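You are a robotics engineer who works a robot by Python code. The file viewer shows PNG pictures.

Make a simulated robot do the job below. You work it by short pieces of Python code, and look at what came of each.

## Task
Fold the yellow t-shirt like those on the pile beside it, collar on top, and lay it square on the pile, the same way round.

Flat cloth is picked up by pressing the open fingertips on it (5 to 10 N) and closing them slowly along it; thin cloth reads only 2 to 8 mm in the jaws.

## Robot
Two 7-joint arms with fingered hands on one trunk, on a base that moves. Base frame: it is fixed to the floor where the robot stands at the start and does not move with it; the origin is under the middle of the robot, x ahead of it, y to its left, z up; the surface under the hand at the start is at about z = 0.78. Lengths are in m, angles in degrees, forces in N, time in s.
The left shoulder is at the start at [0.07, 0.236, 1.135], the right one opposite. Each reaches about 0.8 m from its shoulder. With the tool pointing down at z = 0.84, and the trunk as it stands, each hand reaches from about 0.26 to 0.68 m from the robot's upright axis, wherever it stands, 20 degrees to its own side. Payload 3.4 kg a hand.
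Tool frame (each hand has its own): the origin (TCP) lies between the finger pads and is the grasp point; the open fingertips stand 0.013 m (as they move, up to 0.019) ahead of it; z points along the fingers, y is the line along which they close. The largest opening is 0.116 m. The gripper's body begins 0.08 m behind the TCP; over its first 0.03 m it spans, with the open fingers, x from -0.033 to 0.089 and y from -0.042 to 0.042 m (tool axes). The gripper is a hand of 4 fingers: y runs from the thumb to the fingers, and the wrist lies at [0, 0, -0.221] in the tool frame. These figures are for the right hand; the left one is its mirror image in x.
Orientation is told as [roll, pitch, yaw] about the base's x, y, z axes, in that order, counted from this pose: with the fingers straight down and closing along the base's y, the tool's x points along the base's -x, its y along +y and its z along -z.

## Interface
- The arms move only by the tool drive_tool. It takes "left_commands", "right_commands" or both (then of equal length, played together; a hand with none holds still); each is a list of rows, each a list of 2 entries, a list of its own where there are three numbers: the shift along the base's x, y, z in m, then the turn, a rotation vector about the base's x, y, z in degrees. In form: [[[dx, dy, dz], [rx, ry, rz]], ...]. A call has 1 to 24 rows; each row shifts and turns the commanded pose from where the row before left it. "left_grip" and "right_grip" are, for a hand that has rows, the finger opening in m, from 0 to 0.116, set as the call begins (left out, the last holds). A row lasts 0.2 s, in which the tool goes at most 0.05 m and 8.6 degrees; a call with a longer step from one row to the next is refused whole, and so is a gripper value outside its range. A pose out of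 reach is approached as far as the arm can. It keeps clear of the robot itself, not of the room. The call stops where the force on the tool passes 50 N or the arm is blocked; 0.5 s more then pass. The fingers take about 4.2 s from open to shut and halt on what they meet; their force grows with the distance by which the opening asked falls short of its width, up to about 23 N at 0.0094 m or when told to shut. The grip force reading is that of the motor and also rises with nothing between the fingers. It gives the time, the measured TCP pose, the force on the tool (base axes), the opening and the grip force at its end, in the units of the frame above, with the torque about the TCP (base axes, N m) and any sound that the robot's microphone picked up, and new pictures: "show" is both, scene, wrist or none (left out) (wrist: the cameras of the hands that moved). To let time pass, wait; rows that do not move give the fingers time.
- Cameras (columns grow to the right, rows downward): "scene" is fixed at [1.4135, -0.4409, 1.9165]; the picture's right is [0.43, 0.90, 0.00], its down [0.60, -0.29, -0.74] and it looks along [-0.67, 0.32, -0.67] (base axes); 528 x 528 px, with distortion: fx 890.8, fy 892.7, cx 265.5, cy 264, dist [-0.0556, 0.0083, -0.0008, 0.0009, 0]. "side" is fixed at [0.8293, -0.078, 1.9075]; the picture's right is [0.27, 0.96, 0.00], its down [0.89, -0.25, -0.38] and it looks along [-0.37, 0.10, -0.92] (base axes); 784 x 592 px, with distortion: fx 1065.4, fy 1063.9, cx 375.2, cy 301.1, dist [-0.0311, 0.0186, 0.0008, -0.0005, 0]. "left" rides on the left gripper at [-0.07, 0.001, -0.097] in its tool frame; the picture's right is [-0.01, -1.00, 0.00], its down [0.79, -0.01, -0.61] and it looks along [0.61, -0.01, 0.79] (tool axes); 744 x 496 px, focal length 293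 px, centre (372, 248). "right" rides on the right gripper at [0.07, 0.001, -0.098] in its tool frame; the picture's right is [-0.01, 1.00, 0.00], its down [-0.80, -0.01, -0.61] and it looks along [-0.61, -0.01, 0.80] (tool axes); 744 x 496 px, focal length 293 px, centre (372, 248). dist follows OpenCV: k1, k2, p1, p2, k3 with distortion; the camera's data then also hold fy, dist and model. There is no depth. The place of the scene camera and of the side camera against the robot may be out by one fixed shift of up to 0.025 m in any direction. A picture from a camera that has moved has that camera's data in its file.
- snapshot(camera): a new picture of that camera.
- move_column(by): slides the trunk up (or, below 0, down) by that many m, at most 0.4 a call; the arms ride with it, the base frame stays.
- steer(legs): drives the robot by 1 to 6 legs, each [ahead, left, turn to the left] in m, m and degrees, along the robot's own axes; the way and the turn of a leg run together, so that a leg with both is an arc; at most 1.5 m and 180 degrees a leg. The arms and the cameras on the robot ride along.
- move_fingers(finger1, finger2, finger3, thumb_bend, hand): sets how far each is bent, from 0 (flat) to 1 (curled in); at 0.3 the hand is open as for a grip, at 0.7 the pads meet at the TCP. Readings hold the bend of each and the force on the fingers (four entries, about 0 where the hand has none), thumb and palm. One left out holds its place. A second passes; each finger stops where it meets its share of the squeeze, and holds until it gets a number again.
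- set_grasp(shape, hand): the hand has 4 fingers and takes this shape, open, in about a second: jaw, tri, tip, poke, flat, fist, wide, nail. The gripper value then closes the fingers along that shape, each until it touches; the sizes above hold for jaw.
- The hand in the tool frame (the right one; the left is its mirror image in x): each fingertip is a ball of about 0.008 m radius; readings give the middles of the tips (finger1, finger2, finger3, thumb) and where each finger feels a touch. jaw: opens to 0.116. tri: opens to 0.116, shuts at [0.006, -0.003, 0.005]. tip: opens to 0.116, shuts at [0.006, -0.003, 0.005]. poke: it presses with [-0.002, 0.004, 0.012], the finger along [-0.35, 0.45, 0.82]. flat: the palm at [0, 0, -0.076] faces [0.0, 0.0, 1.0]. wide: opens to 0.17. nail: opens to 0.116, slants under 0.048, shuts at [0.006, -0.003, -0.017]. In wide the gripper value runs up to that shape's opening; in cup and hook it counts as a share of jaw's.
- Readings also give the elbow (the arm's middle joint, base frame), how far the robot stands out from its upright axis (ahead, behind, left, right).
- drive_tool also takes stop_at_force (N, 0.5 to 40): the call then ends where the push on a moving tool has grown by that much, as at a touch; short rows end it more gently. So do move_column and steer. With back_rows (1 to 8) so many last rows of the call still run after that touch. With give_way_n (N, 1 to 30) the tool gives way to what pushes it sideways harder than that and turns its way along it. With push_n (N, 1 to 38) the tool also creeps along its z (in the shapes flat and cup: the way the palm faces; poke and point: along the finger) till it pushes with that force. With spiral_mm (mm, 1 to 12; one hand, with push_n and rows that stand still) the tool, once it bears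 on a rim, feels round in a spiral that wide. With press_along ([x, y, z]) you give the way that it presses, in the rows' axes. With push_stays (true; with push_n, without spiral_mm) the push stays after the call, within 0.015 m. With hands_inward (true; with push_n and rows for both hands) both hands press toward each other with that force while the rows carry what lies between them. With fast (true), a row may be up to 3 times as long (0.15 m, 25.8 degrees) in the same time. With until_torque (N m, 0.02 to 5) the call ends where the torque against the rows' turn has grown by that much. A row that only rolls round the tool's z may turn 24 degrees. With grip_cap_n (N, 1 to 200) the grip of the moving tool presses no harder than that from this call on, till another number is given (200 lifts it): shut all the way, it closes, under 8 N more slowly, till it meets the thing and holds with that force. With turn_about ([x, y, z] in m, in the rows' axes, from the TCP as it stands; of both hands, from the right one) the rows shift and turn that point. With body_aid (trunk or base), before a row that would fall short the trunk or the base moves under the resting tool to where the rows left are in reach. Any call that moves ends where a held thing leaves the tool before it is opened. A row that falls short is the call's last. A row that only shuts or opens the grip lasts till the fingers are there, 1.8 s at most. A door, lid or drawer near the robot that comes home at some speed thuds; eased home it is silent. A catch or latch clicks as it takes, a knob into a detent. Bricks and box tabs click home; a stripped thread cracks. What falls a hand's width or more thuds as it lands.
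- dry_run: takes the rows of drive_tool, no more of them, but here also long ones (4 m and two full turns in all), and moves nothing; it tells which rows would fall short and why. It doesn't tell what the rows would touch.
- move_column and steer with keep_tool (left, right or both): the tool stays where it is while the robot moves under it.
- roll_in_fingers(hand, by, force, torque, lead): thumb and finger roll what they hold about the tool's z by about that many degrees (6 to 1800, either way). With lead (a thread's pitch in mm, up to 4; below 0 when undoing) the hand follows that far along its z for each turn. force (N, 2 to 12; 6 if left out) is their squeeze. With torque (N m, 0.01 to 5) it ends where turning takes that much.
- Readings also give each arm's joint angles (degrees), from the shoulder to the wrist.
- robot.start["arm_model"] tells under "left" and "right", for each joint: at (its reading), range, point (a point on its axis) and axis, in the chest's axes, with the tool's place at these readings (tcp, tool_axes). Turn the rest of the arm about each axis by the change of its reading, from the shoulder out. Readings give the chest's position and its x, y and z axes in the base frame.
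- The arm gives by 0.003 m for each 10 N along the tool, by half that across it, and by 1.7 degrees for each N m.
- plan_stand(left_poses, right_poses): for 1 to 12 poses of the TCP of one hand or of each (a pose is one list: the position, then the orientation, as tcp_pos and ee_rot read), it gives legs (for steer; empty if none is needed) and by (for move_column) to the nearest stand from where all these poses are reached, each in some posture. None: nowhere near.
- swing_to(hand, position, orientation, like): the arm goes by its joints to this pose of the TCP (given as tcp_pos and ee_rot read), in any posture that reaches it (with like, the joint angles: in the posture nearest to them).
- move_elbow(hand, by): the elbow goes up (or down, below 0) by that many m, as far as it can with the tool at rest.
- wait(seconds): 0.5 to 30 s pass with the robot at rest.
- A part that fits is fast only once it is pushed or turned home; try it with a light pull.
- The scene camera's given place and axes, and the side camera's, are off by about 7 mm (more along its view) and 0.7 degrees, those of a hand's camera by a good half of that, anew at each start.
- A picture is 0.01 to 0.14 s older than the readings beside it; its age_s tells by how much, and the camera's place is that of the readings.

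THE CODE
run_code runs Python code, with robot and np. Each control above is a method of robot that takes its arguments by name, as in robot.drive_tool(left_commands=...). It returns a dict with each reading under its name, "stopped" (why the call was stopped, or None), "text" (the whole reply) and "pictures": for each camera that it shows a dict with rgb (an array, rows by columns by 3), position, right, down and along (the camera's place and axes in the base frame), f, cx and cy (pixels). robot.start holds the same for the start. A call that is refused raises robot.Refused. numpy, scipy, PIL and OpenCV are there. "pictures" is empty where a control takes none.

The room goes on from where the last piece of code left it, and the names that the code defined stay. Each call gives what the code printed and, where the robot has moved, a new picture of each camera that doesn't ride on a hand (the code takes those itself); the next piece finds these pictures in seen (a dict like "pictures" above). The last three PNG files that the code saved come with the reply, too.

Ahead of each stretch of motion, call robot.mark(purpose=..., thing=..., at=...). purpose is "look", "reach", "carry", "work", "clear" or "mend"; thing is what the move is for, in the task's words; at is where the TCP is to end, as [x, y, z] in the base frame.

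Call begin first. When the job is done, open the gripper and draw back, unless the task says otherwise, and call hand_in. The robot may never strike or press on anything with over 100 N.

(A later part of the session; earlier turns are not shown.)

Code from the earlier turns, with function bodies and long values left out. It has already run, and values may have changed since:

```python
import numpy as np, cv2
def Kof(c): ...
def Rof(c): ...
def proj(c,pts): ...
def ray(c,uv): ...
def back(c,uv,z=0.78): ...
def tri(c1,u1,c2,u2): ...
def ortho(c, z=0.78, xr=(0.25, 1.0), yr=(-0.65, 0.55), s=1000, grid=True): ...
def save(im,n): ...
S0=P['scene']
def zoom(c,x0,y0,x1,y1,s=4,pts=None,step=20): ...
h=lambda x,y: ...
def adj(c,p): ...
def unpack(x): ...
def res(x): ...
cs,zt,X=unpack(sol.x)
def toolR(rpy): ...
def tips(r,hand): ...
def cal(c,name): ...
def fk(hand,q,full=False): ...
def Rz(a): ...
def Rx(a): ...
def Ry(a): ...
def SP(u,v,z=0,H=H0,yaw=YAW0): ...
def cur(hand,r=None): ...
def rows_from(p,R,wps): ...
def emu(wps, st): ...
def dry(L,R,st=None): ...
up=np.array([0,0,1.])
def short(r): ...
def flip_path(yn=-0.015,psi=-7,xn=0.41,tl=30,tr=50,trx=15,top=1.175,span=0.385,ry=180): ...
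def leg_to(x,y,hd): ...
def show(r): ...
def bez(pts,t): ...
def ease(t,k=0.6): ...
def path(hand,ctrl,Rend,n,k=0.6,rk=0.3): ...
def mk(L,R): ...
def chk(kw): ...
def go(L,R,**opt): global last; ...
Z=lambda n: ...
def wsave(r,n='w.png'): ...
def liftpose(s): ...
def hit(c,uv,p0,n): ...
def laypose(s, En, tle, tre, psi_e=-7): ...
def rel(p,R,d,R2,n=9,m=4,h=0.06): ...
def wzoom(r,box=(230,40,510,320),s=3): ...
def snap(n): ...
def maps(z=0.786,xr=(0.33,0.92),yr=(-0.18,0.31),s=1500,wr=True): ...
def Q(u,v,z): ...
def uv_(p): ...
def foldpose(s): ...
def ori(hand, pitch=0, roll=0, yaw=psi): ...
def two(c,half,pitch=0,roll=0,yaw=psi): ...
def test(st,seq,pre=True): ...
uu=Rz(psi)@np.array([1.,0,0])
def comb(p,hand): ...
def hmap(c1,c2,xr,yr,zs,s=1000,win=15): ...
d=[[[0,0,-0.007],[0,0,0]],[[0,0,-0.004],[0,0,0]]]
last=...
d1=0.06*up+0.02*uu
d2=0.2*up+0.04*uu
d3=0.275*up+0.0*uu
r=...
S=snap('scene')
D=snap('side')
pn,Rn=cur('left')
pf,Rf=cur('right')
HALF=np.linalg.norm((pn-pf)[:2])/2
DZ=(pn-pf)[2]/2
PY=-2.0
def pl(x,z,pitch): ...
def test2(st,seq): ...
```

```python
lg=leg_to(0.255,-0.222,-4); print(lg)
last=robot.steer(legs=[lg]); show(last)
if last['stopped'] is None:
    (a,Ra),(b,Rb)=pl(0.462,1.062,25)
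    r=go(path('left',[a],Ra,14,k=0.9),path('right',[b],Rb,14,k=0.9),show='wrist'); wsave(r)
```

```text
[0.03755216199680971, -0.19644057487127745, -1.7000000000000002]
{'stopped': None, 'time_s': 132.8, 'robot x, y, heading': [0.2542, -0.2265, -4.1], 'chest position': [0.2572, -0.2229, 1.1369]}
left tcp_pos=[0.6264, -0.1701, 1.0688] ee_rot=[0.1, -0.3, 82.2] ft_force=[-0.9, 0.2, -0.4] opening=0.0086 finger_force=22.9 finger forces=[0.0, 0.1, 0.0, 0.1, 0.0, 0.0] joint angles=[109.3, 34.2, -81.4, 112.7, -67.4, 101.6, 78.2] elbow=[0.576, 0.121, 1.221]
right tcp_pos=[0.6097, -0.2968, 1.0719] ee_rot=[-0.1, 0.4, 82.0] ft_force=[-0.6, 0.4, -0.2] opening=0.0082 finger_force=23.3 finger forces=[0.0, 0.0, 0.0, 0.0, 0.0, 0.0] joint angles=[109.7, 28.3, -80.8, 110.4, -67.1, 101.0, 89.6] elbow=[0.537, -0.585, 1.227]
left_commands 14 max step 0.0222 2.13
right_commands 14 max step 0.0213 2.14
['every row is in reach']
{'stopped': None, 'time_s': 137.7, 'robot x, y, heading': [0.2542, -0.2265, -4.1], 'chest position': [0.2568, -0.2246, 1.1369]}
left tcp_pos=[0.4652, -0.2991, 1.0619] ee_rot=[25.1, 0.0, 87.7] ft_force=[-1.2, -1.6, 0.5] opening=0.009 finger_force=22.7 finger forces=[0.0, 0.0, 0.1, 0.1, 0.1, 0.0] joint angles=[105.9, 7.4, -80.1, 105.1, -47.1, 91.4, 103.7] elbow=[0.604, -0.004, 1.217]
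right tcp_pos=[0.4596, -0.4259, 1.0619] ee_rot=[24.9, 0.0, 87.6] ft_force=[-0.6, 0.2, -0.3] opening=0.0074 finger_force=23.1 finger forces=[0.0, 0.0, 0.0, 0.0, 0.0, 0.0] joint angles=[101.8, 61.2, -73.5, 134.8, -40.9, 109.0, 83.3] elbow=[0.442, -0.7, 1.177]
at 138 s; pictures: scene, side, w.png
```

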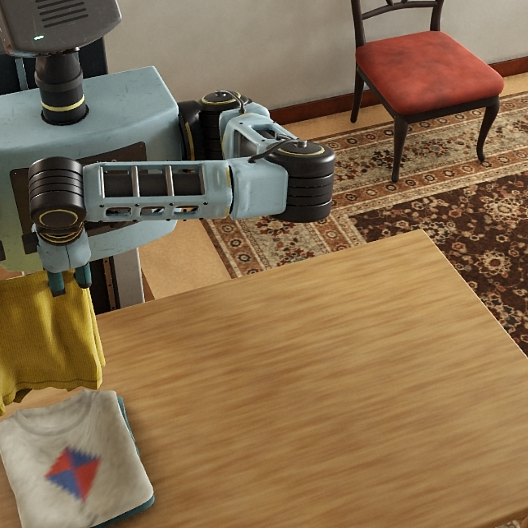

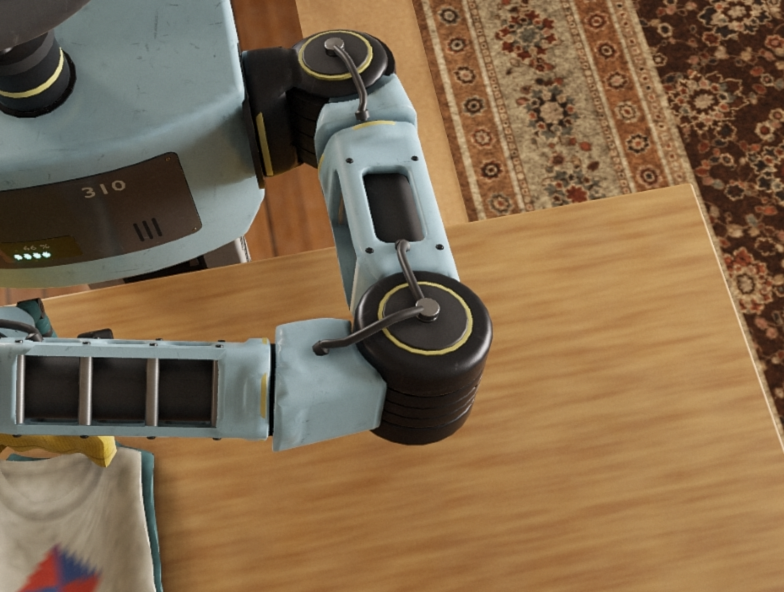

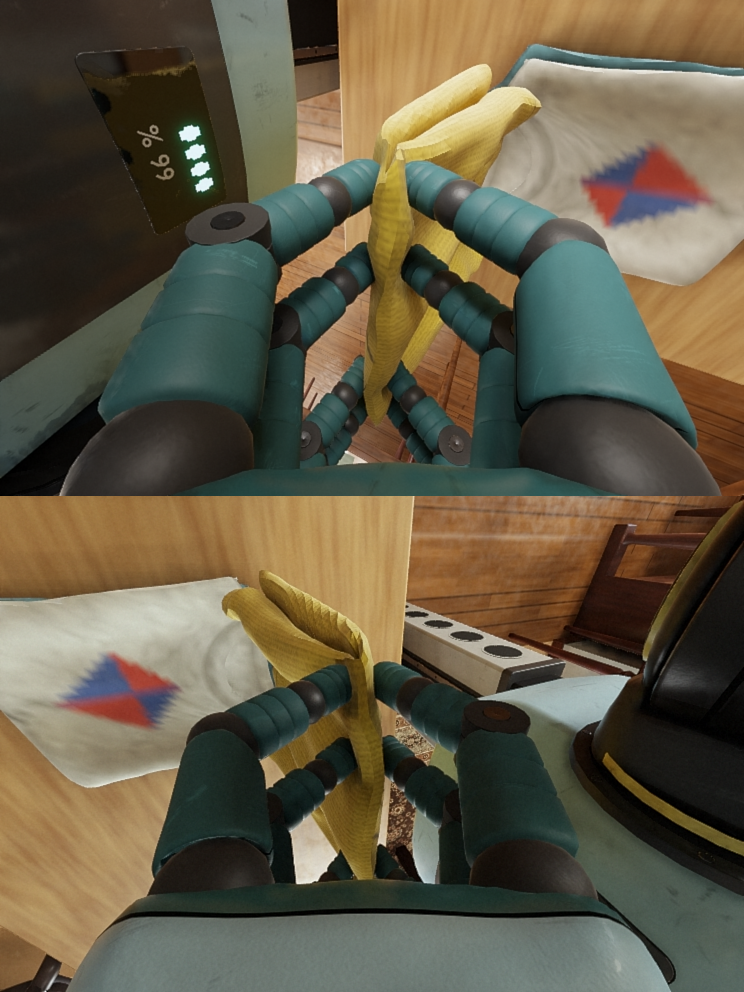

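```python
S=cal(seen['scene'],'scene');D=cal(seen['side'],'side');cl=last['pictures']['left'];cr=last['pictures']['right']
print('hem L corner',tri(S,(98,388),D,(107,467)),tri(S,(98,388),cl,(541,103)))
print('shoulder L',tri(S,(105,364),cl,(490,68)))
print('hem R corner',tri(S,(1,415),cr,(222,107)))
kw=dict(z=0.810,xr=(0.42,0.76),yr=(-0.52,-0.2),s=1800)
save(np.hstack([ortho(S,**kw),ortho(cr,**kw),ortho(cl,**kw)]),'b.png')
save(zoom(S,0,250,170,440,5),'a.png')
```

```text
hem L corner (array([ 0.51963946, -0.29200318,  0.85415315]), np.float64(1.094891364550065e-05)) (array([ 0.51936839, -0.28678278,  0.85107378]), np.float64(0.01043936723252585))
shoulder L (array([ 0.47433938, -0.26187081,  0.8485695 ]), np.float64(0.008739008521383046))
hem R corner (array([ 0.50104944, -0.44049759,  0.84611082]), np.float64(0.0017964660910923162))
at 138 s; pictures: b.png, a.png
```

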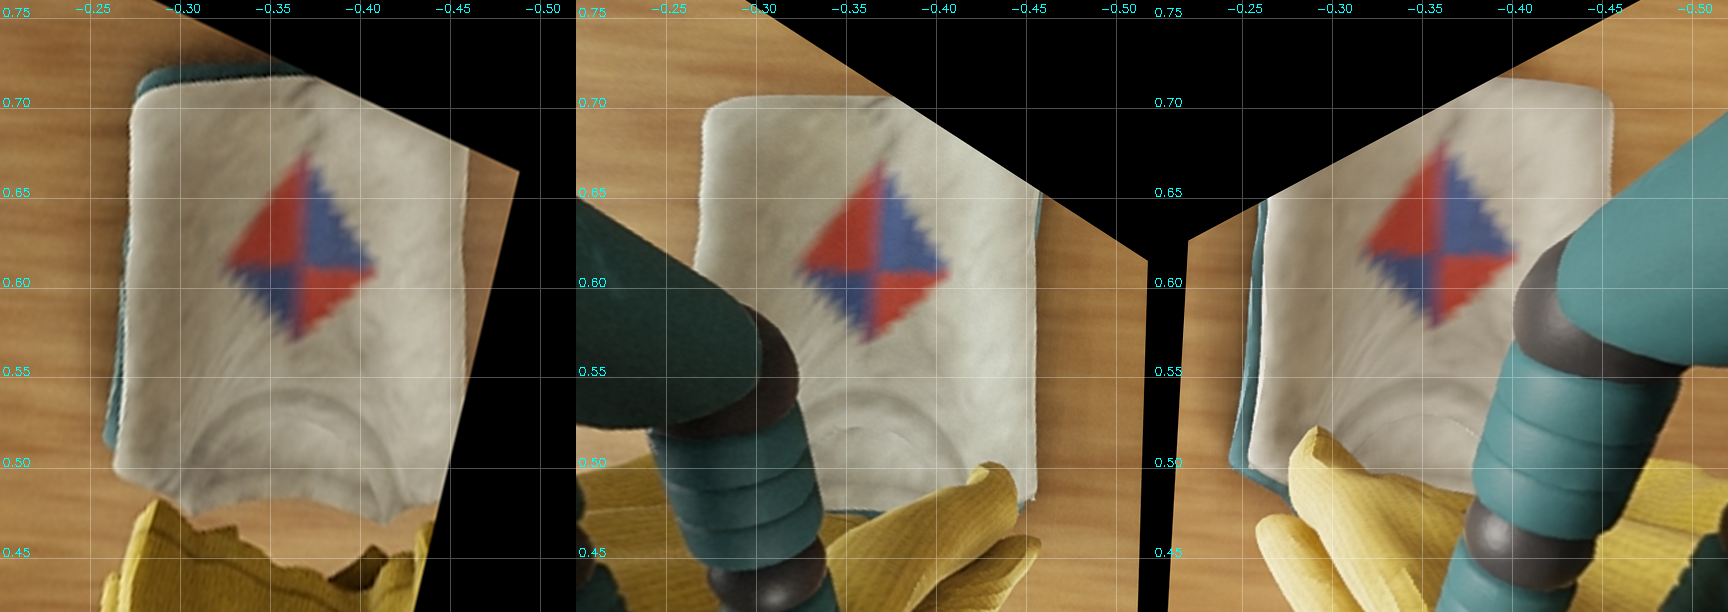

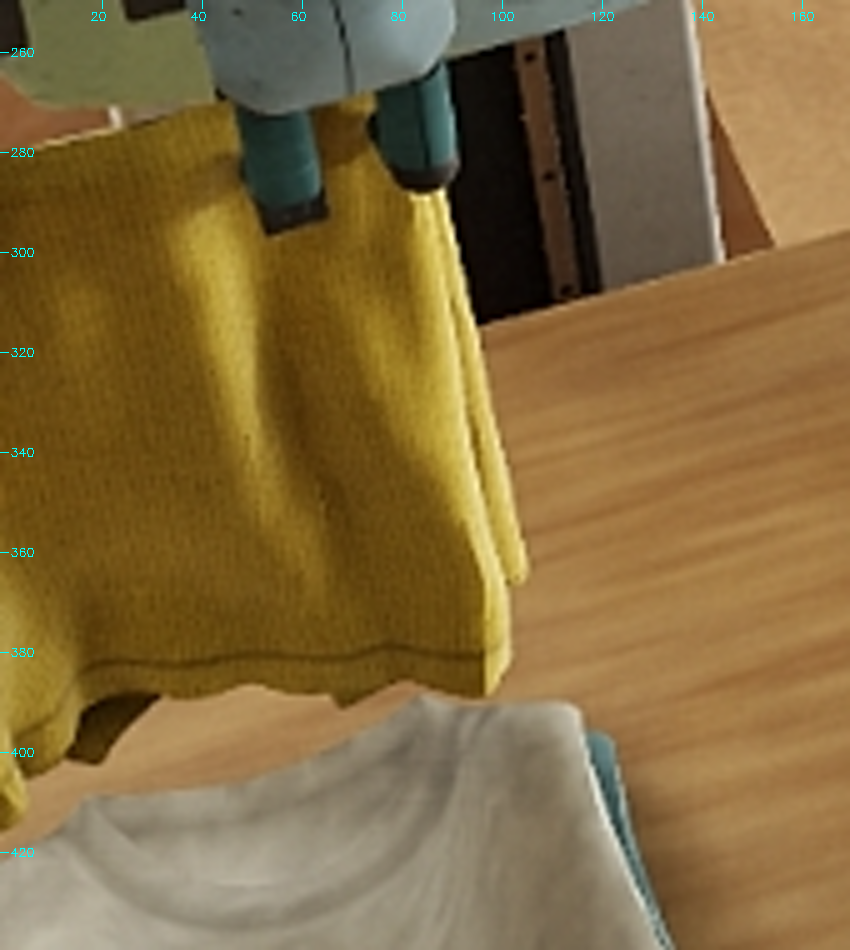

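```python
def pl(x,z,pitch,dy=0):
    y=-0.3675+dy+(x-0.69)*np.tan(np.radians(PY))
    return two([x,y,z],HALF,pitch,0,PY-0.3)
robot.mark(purpose='carry',thing='folded yellow t-shirt',at=[0.69,-0.431,0.84])
b=last['robot x, y, heading']
last=robot.steer(legs=[leg_to(b[0]-0.062,b[1]+0.003,b[2])]); show(last)
(a,Ra),(b,Rb)=pl(0.418,1.005,23)
pn,_=cur('left'); pf,_=cur('right')
r=go(path('left',[pn-0.04*up,a],Ra,7),path('right',[pf-0.04*up,b],Rb,7),show='wrist'); wsave(r)
```

```text
{'stopped': None, 'time_s': 140.3, 'robot x, y, heading': [0.1906, -0.2201, -4.2], 'chest position': [0.1913, -0.2214, 1.1369]}
left tcp_pos=[0.3988, -0.2958, 1.0626] ee_rot=[24.9, 0.0, 87.5] ft_force=[-1.4, -0.5, -0.5] opening=0.009 finger_force=23.0 finger forces=[0.0, 0.1, 0.0, 0.0, 0.1, 0.1] joint angles=[106.0, 7.5, -80.0, 105.3, -47.1, 91.3, 103.8] elbow=[0.541, -0.001, 1.217]
right tcp_pos=[0.3937, -0.4233, 1.0622] ee_rot=[24.8, -0.1, 87.5] ft_force=[-0.5, 0.4, -0.6] opening=0.0074 finger_force=22.8 finger forces=[0.1, 0.0, 0.1, 0.0, 0.0, 0.1] joint angles=[101.8, 61.3, -73.5, 134.9, -41.0, 109.0, 83.3] elbow=[0.378, -0.697, 1.177]
left_commands 7 max step 0.0119 0.32
right_commands 7 max step 0.0119 0.3
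['every row is in reach']
{'stopped': None, 'time_s': 143.1, 'robot x, y, heading': [0.1906, -0.22, -4.2], 'chest position': [0.1938, -0.2213, 1.1369]}
left tcp_pos=[0.4222, -0.2936, 1.0045] ee_rot=[23.2, 0.2, 87.5] ft_force=[-1.4, -1.5, 0.5] opening=0.009 finger_force=23.2 finger forces=[0.0, 0.0, 0.0, 0.1, 0.0, 0.1] joint angles=[101.7, 9.2, -86.5, 107.4, -54.7, 87.2, 100.1] elbow=[0.547, 0.006, 1.194]
right tcp_pos=[0.4174, -0.4215, 1.0048] ee_rot=[23.0, -0.1, 87.9] ft_force=[-0.8, -0.1, 0.0] opening=0.0074 finger_force=23.2 finger forces=[0.1, 0.0, 0.1, 0.0, 0.0, 0.0] joint angles=[94.5, 61.6, -78.3, 136.2, -54.4, 104.7, 78.6] elbow=[0.381, -0.698, 1.155]
at 143 s; pictures: scene, side, w.png
```

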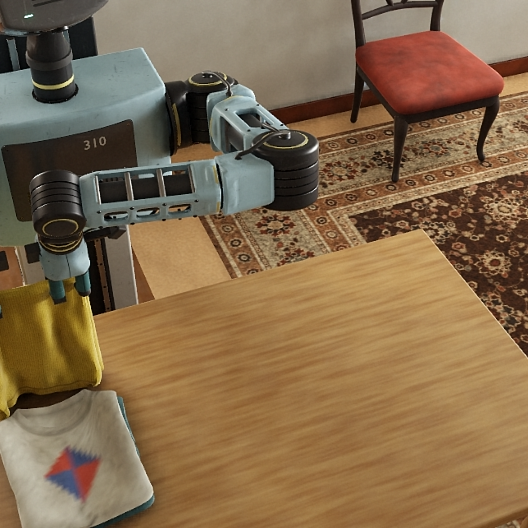

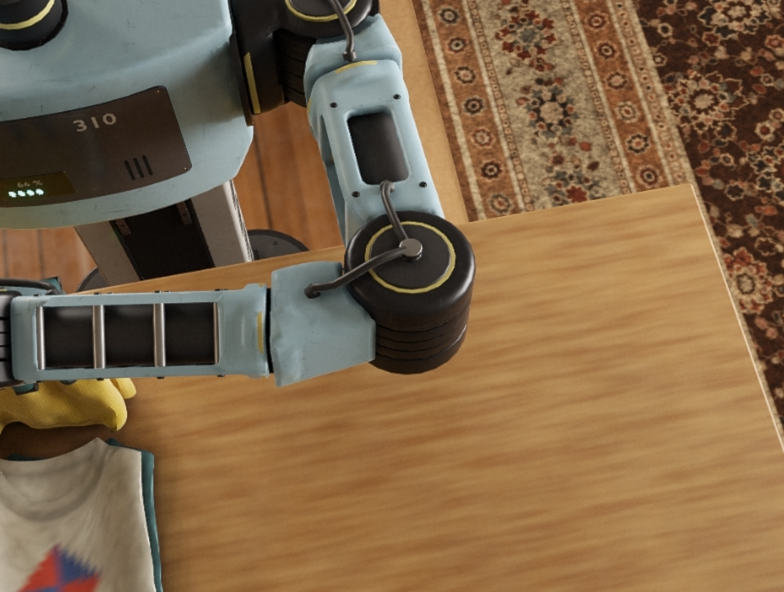

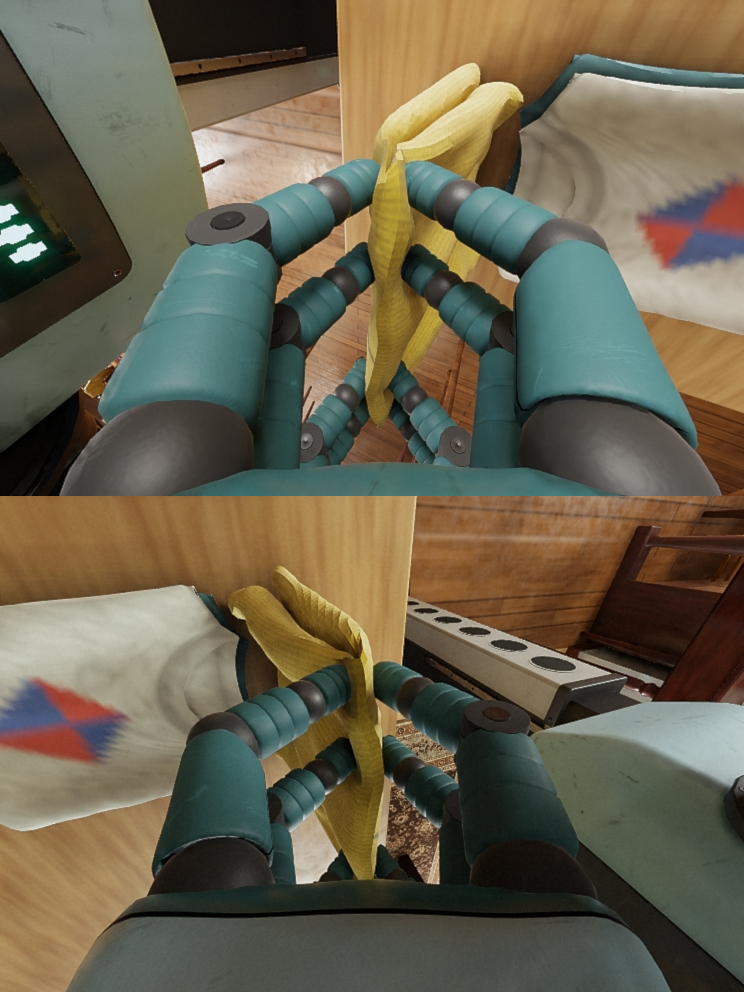

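```python
b=last['robot x, y, heading']
last=robot.steer(legs=[leg_to(b[0]+0.066,b[1]-0.003,b[2])]); show(last)
pn,_=cur('left'); pf,_=cur('right')
(a1,_),(b1,_)=pl(0.55,0.995,23); (a,Ra),(b,Rb)=pl(0.605,0.94,25)
r=go(path('left',[a1,a],Ra,10,k=0.4),path('right',[b1,b],Rb,10,k=0.4),show='wrist'); wsave(r)
```

```text
{'stopped': None, 'time_s': 145.1, 'robot x, y, heading': [0.2556, -0.2232, -4.1], 'chest position': [0.2575, -0.2247, 1.1369]}
left tcp_pos=[0.4861, -0.2973, 1.0047] ee_rot=[23.1, 0.2, 87.5] ft_force=[-1.5, -0.8, 0.2] opening=0.009 finger_force=23.4 finger forces=[0.1, 0.0, 0.0, 0.1, 0.0, 0.0] joint angles=[101.7, 9.1, -86.5, 107.4, -54.8, 87.2, 100.1] elbow=[0.612, 0.003, 1.195]
right tcp_pos=[0.4813, -0.4249, 1.0051] ee_rot=[22.9, -0.1, 87.9] ft_force=[-0.5, 0.2, -0.5] opening=0.0074 finger_force=23.5 finger forces=[0.1, 0.0, 0.0, 0.0, 0.0, 0.1] joint angles=[94.5, 61.7, -78.3, 136.3, -54.4, 104.7, 78.6] elbow=[0.445, -0.702, 1.155]
left_commands 10 max step 0.0169 0.22
right_commands 10 max step 0.0169 0.25
['every row is in reach']
{'stopped': None, 'time_s': 147.9, 'robot x, y, heading': [0.2556, -0.2232, -4.1], 'chest position': [0.2594, -0.2247, 1.1369]}
left tcp_pos=[0.6083, -0.3007, 0.9395] ee_rot=[25.0, -0.1, 87.8] ft_force=[-2.2, -1.8, 0.0] opening=0.009 finger_force=23.5 finger forces=[0.1, 0.0, 0.0, 0.0, 0.0, 0.0] joint angles=[93.9, 6.6, -93.7, 82.6, -61.5, 92.7, 77.6] elbow=[0.617, -0.01, 1.154]
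right tcp_pos=[0.6033, -0.4284, 0.9397] ee_rot=[25.0, -0.2, 87.7] ft_force=[-0.9, 0.1, -0.1] opening=0.0074 finger_force=23.0 finger forces=[0.0, 0.0, 0.1, 0.0, 0.0, 0.0] joint angles=[86.2, 48.6, -84.7, 108.1, -70.0, 105.8, 61.2] elbow=[0.497, -0.664, 1.126]
at 149 s; pictures: scene, side, w.png
```

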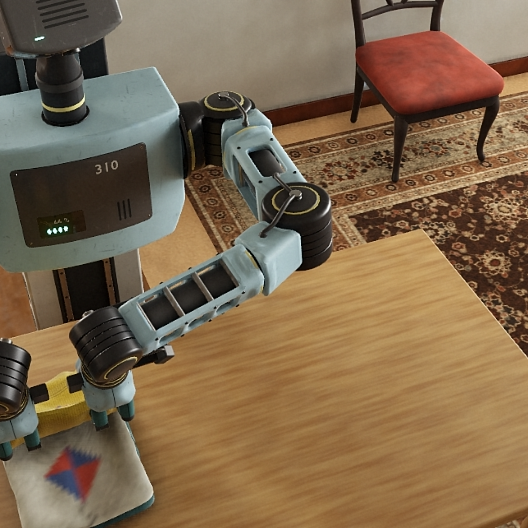

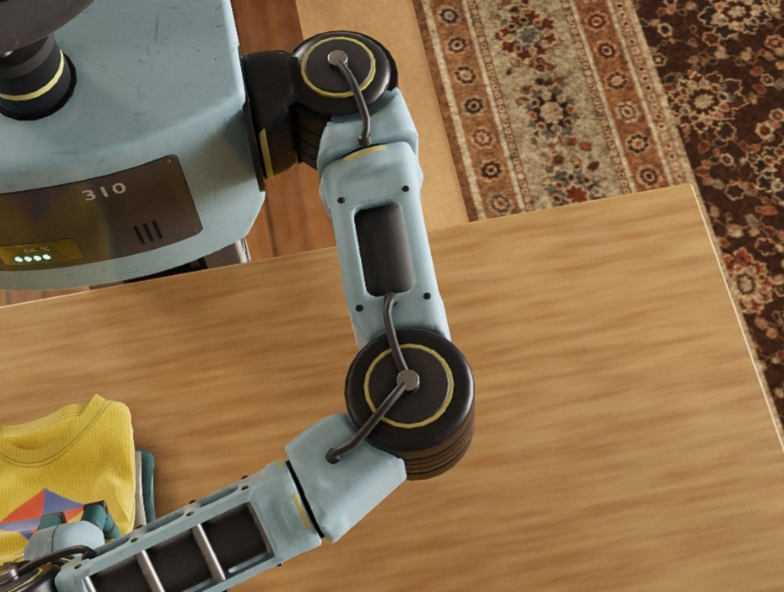

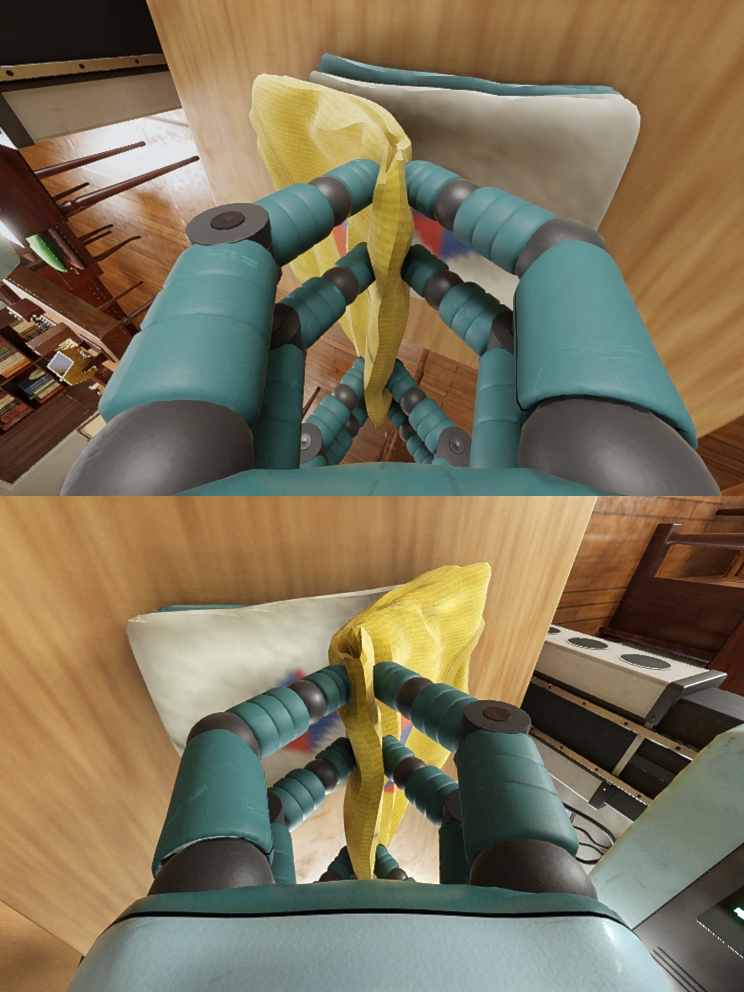

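```python
(a1,_),(b1,_)=pl(0.645,0.905,25); (a,Ra),(b,Rb)=pl(0.675,0.858,27)
r=go(path('left',[a1,a],Ra,9,k=0.6),path('right',[b1,b],Rb,9,k=0.6),show='wrist'); wsave(r)
def pmaps(z=0.822):
    kw=dict(z=z,xr=(0.40,0.76),yr=(-0.51,-0.21),s=1500)
    cams=[snap(n) for n in('scene','side','right','left')]
    ims=[]
    for c in cams:
        im=ortho(c,**kw)
        pts=np.array([((-0.21-y)*1500,(0.76-x)*1500) for x,y in PILE],np.int32)
        cv2.polylines(im,[pts],True,(255,0,255),1); ims.append(im)
    save(np.hstack(ims),'a.png'); return cams
PILE=[(0.497,-0.263),(0.485,-0.291),(0.472,-0.305),(0.482,-0.335),(0.482,-0.375),(0.467,-0.412),(0.479,-0.427),(0.488,-0.457),(0.58,-0.456),(0.70,-0.460),(0.712,-0.44),(0.714,-0.37),(0.711,-0.29),(0.70,-0.273),(0.6,-0.271)]
S,D,cr,cl=pmaps()
```

```text
left_commands 9 max step 0.0159 0.26
right_commands 9 max step 0.0159 0.26
['every row is in reach']
{'stopped': None, 'time_s': 154.6, 'robot x, y, heading': [0.2556, -0.2232, -4.1], 'chest position': [0.2594, -0.2246, 1.1369]}
left tcp_pos=[0.678, -0.303, 0.8581] ee_rot=[26.9, 0.1, 87.6] ft_force=[-2.6, -1.2, 0.9] opening=0.009 finger_force=23.1 finger forces=[0.0, 0.0, 0.1, 0.0, 0.0, 0.1] joint angles=[85.0, -3.0, -98.8, 54.5, -66.2, 94.0, 58.4] elbow=[0.609, -0.055, 1.109]
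right tcp_pos=[0.6722, -0.4303, 0.858] ee_rot=[27.1, 0.1, 87.5] ft_force=[-1.0, -0.4, 0.4] opening=0.0074 finger_force=23.0 finger forces=[0.0, 0.1, 0.0, 0.0, 0.0, 0.0] joint angles=[79.7, 36.4, -89.4, 83.6, -78.3, 102.4, 46.9] elbow=[0.531, -0.62, 1.095]
at 155 s; pictures: scene, side, w.png, a.png
```

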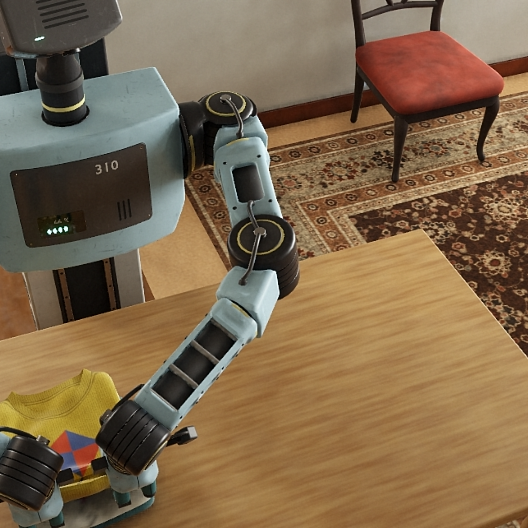

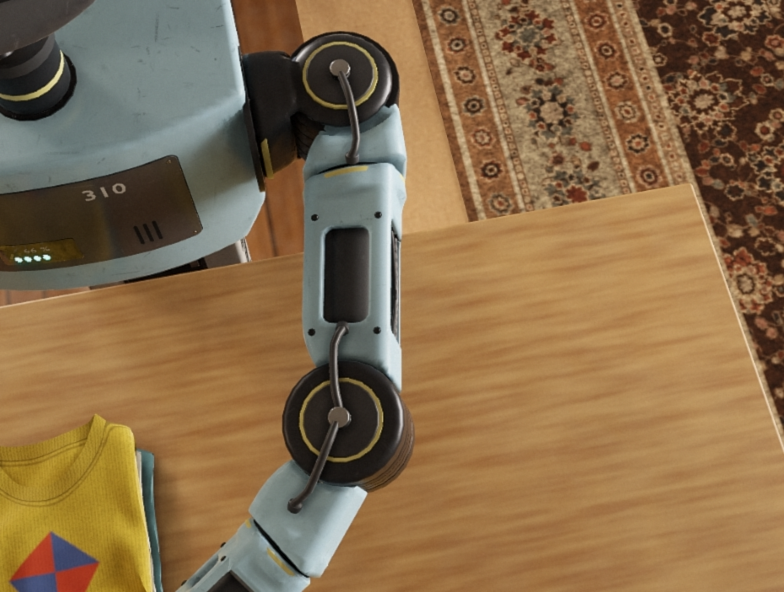

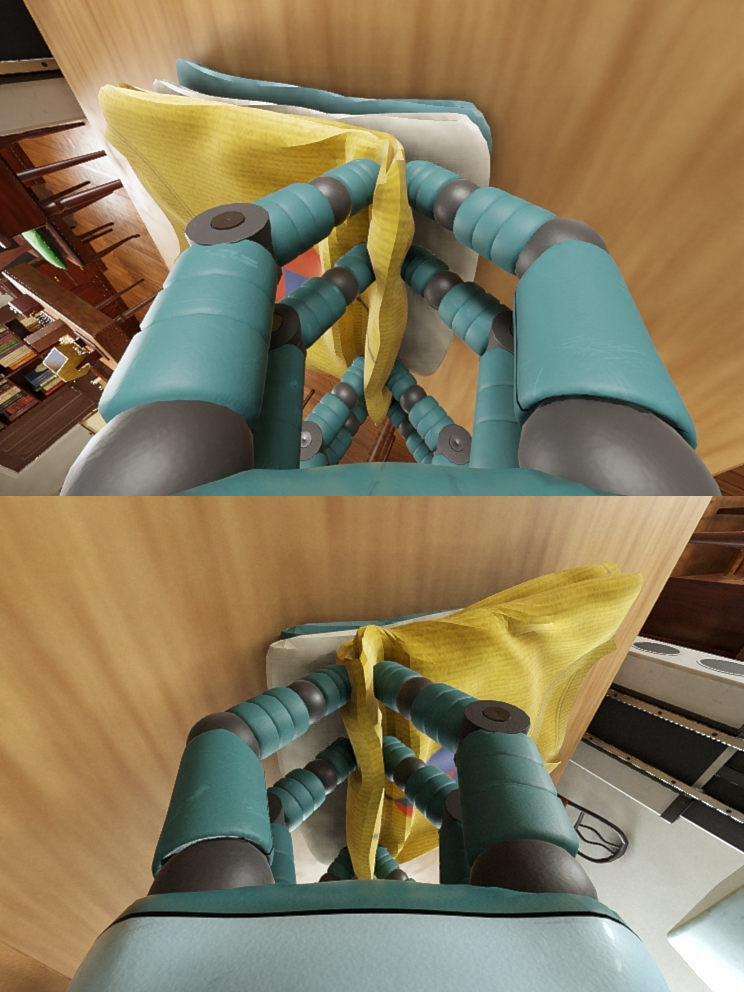

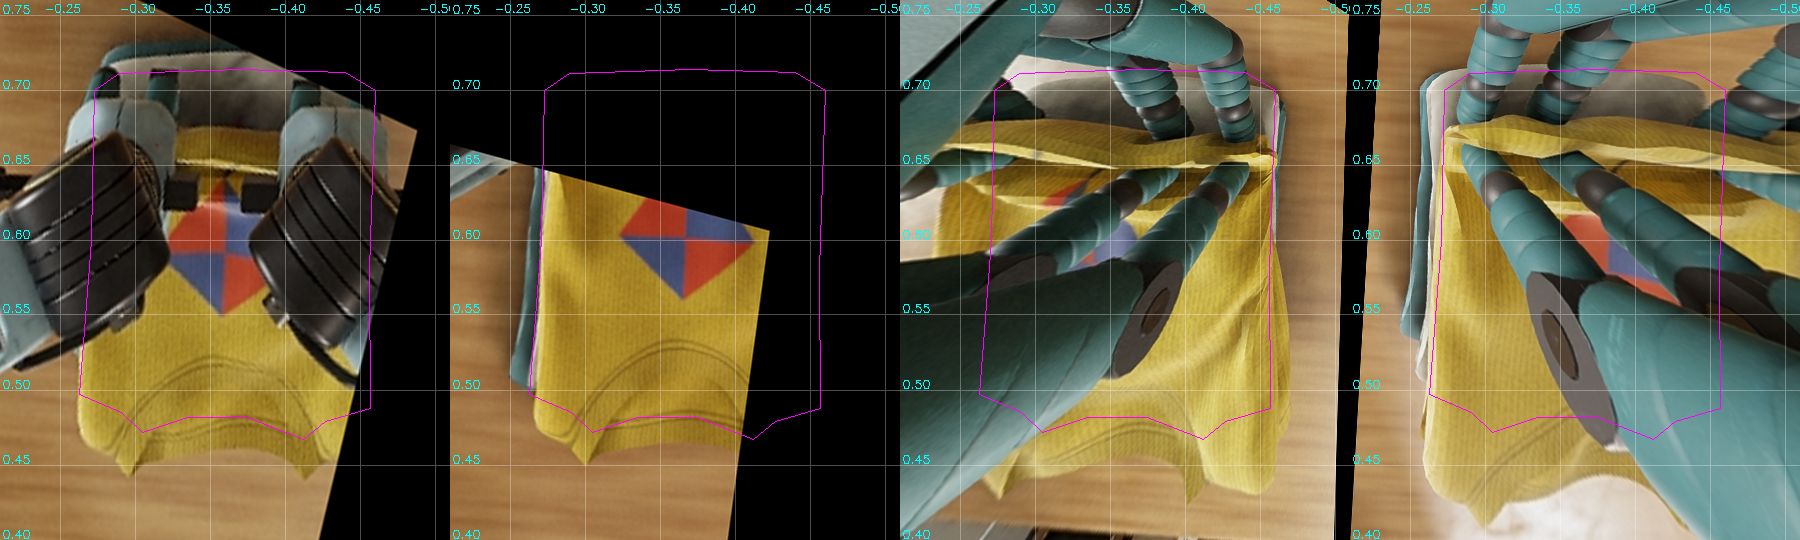

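```python
(a1,_),(b1,_)=pl(0.693,0.854,26); (a,Ra),(b,Rb)=pl(0.696,0.841,25)
r=go(path('left',[a1,a],Ra,6,k=0.6),path('right',[b1,b],Rb,6,k=0.6),show='wrist'); wsave(r)
S,D,cr,cl=pmaps(0.828)
```

```text
left_commands 6 max step 0.0061 0.37
right_commands 6 max step 0.0062 0.4
['every row is in reach']
{'stopped': None, 'time_s': 156.5, 'robot x, y, heading': [0.2556, -0.2232, -4.1], 'chest position': [0.2569, -0.2242, 1.1371]}
left tcp_pos=[0.6973, -0.3037, 0.8432] ee_rot=[25.2, -0.1, 87.4] ft_force=[-4.4, -1.9, 6.2] opening=0.009 finger_force=22.9 finger forces=[0.0, 0.1, 0.0, 0.0, 0.0, 0.0] joint angles=[83.4, -7.1, -100.0, 45.1, -67.9, 94.0, 52.9] elbow=[0.603, -0.074, 1.102]
right tcp_pos=[0.6927, -0.4307, 0.8437] ee_rot=[24.9, 0.0, 88.1] ft_force=[-3.9, 0.1, 7.6] opening=0.0074 finger_force=23.5 finger forces=[0.1, 0.1, 0.0, 0.1, 0.0, 0.0] joint angles=[79.0, 33.3, -89.9, 77.6, -81.0, 100.5, 43.0] elbow=[0.539, -0.607, 1.09]
at 157 s; pictures: scene, side, w.png, a.png
```

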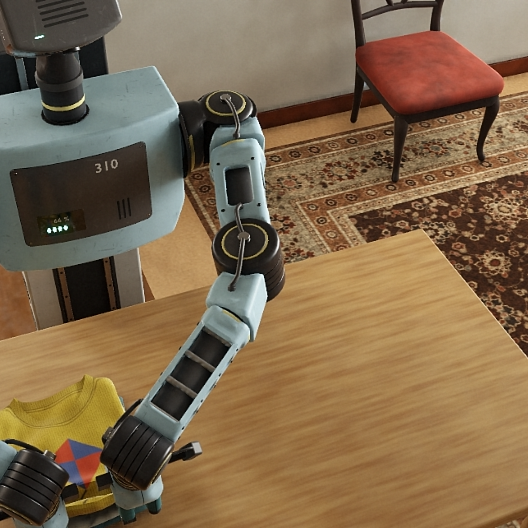

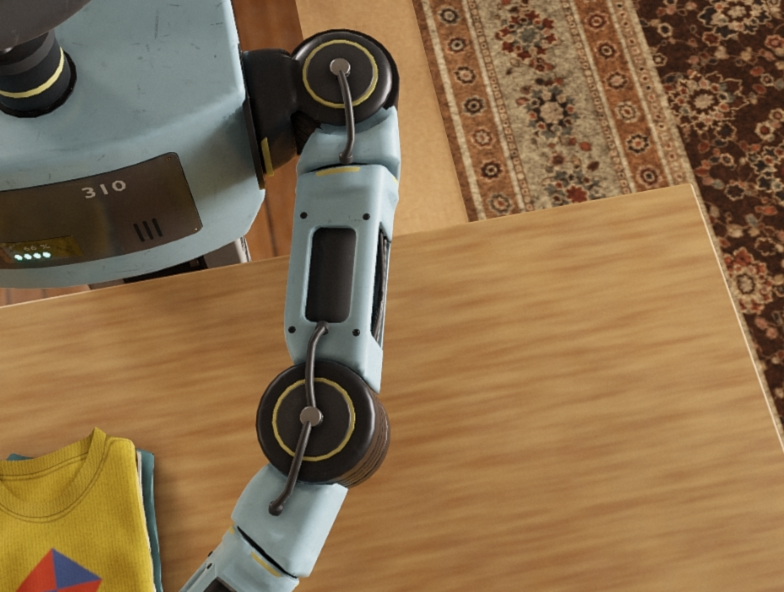

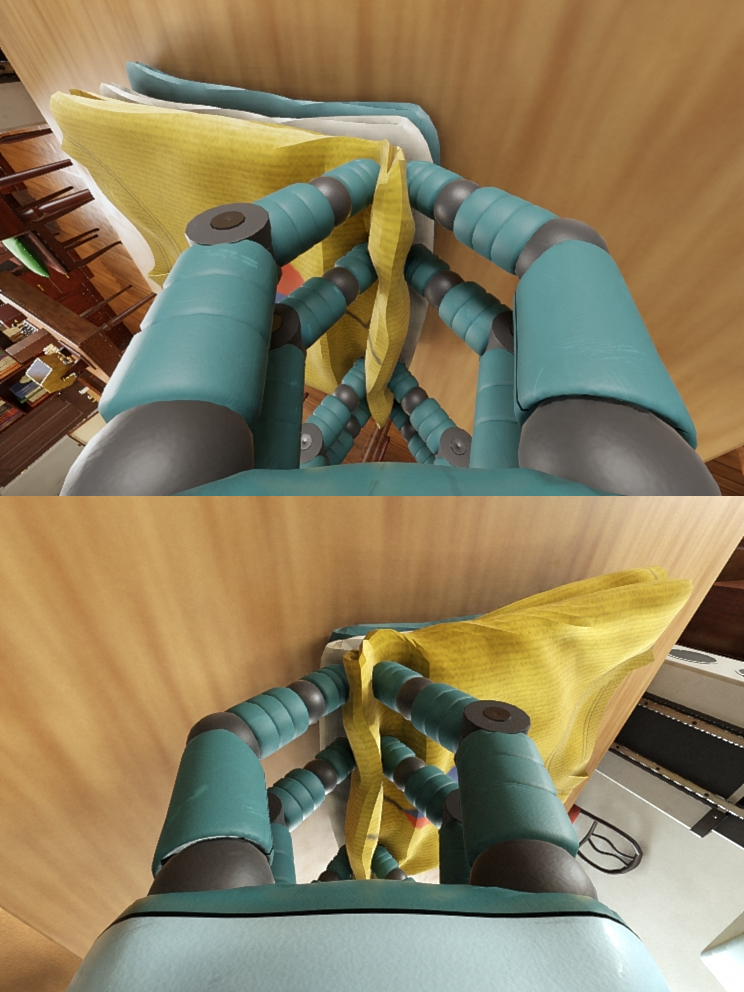

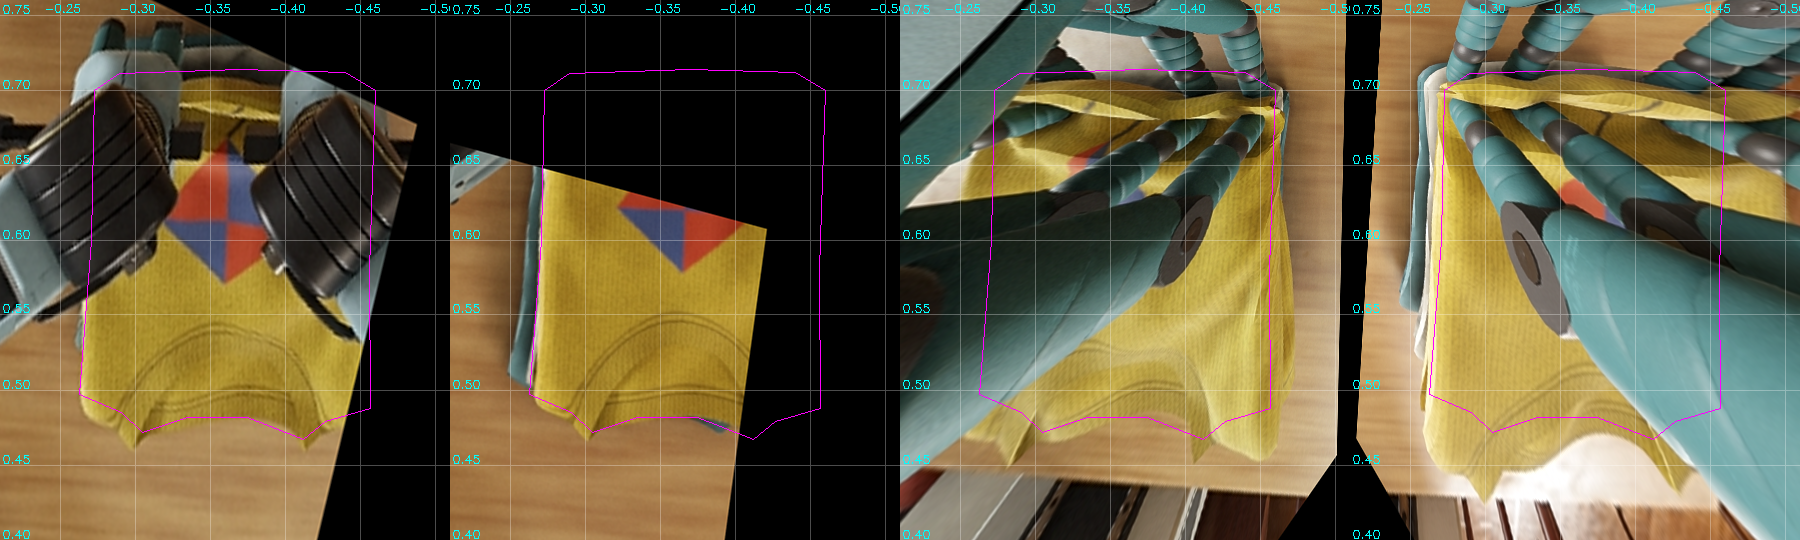

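```python
n=7; seq=[]
for i in range(1,n+1):
    s=i/n; seq.append(pl(0.696+0.034*s**1.2,0.841+0.008*min(1,2.5*s),25-17*s))
m=8
for i in range(1,m+1):
    s=ease(i/m); p=bez([[0.730,0.849],[0.745,0.87],[0.74,0.93],[0.71,0.96]],s)
    (a,Ra),(b,Rb)=pl(p[0],p[1],8-8*s); sp=0.03*s**2
    seq.append(((a+np.array([0,sp,0]),Ra),(b-np.array([0,sp,0]),Rb)))
robot.mark(purpose='clear',thing='folded yellow t-shirt',at=[float(x) for x in seq[-1][1][0]])
r=go([p[0] for p in seq],[p[1] for p in seq],left_grip=0.045,right_grip=0.045,show='wrist'); wsave(r)
S,D,cr,cl=pmaps(0.828)
```

```text
left_commands 15 max step 0.0226 2.65
right_commands 15 max step 0.0225 2.43
['every row is in reach']
{'stopped': None, 'time_s': 160.1, 'robot x, y, heading': [0.2556, -0.2232, -4.1], 'chest position': [0.2591, -0.2246, 1.1373]}
left tcp_pos=[0.7133, -0.2749, 0.9577] ee_rot=[-0.4, 0.2, 88.0] ft_force=[-0.2, 0.7, -0.8] opening=0.0452 finger_force=0.0 finger forces=[0.0, 0.0, 0.0, 0.0, 0.0, 0.1] joint angles=[103.2, 11.8, -98.0, 85.7, -77.1, 85.4, 74.6] elbow=[0.611, 0.016, 1.196]
right tcp_pos=[0.7084, -0.4626, 0.9568] ee_rot=[-0.1, 0.2, 87.6] ft_force=[-0.7, 0.4, 0.3] opening=0.0452 finger_force=0.0 finger forces=[0.0, 0.0, 0.0, 0.0, 0.0, 0.0] joint angles=[91.3, 51.1, -84.2, 104.8, -87.8, 96.4, 52.1] elbow=[0.488, -0.672, 1.145]
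at 160 s; pictures: scene, side, w.png, a.png
```

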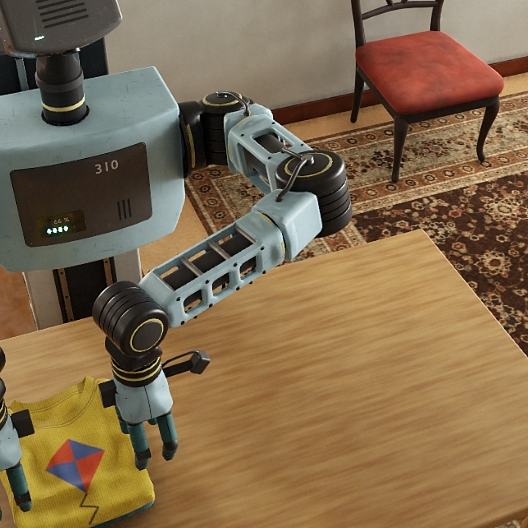

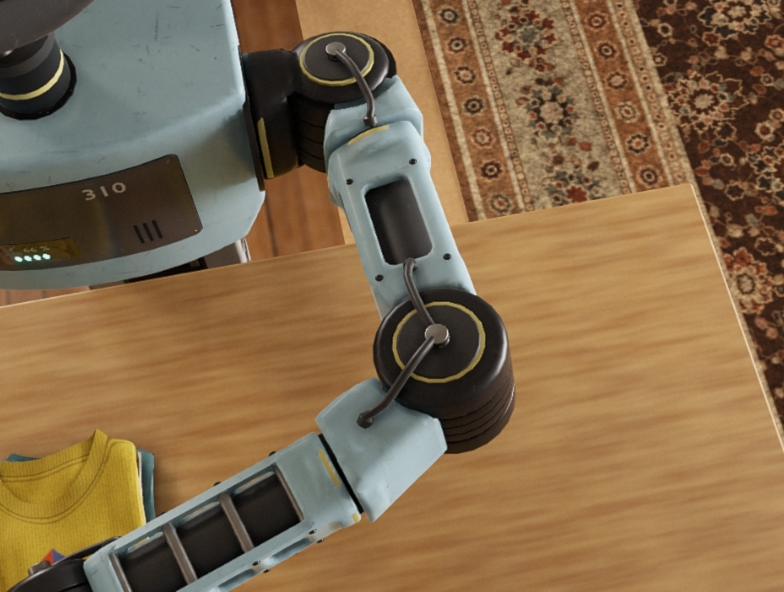

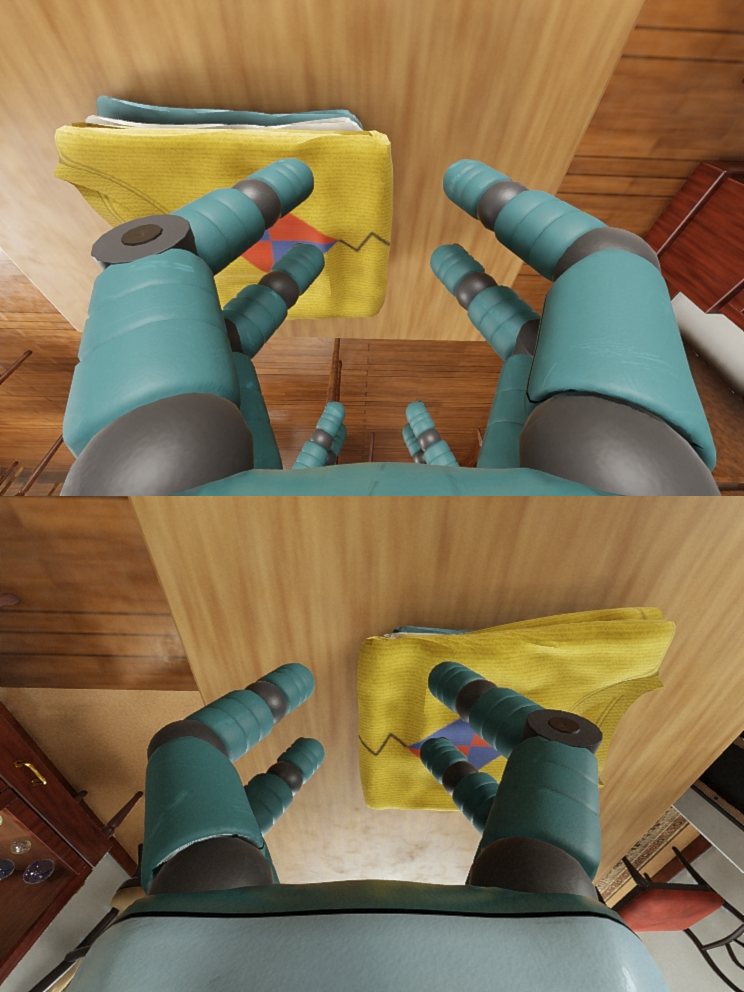

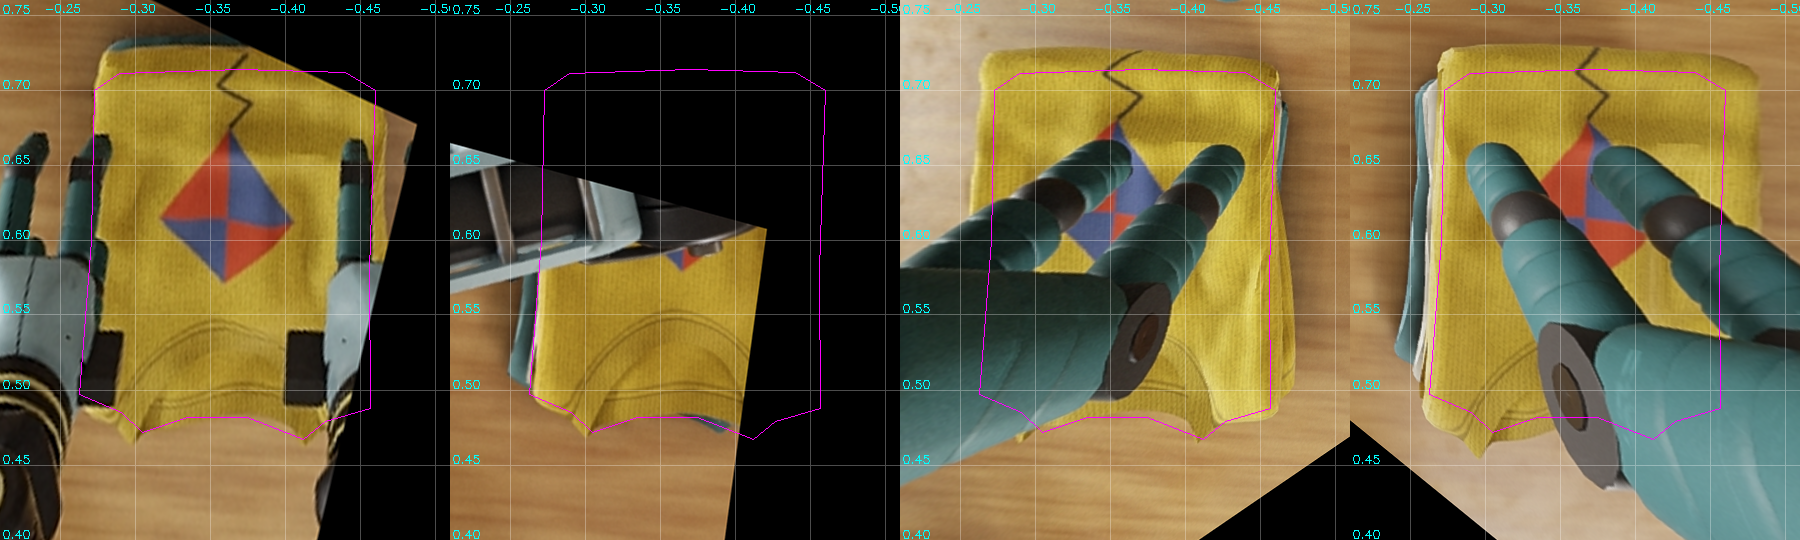

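```python
a=np.array([0.60,-0.02,1.07]); b=np.array([0.56,-0.58,1.07])
robot.mark(purpose='clear',thing='folded yellow t-shirt',at=[float(x) for x in b])
pn,Rn=cur('left'); pf,Rf=cur('right')
r=go(path('left',[pn+np.array([-0.02,0.05,0.08]),a],Rn,14),path('right',[pf+np.array([-0.03,-0.03,0.08]),b],Rf,14),left_grip=0.116,right_grip=0.116)
S,D,cr,cl=pmaps(0.830)
save(np.hstack([zoom(S,0,350,190,528,5),zoom(S0,0,350,190,528,5)]),'b.png')
```

```text
left_commands 14 max step 0.0315 0.0
right_commands 14 max step 0.0221 0.0
['every row is in reach']
{'stopped': None, 'time_s': 163.6, 'robot x, y, heading': [0.2556, -0.2232, -4.1], 'chest position': [0.2579, -0.2238, 1.1366]}
left tcp_pos=[0.6005, -0.0192, 1.0704] ee_rot=[-0.3, 0.3, 88.0] ft_force=[-0.2, 0.4, 0.0] opening=0.1158 finger_force=0.1 finger forces=[0.1, 0.0, 0.0, 0.1, 0.0, 0.0] joint angles=[118.3, 68.7, -86.8, 129.5, -62.7, 105.2, 66.9] elbow=[0.47, 0.243, 1.198]
right tcp_pos=[0.5606, -0.5798, 1.0706] ee_rot=[0.0, 0.2, 87.6] ft_force=[-0.2, 0.0, 0.3] opening=0.1143 finger_force=0.0 finger forces=[0.0, 0.1, 0.0, 0.1, 0.0, 0.0] joint angles=[104.2, 85.2, -72.4, 125.6, -69.5, 114.6, 43.3] elbow=[0.336, -0.737, 1.157]
at 164 s; pictures: scene, side, a.png, b.png
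```

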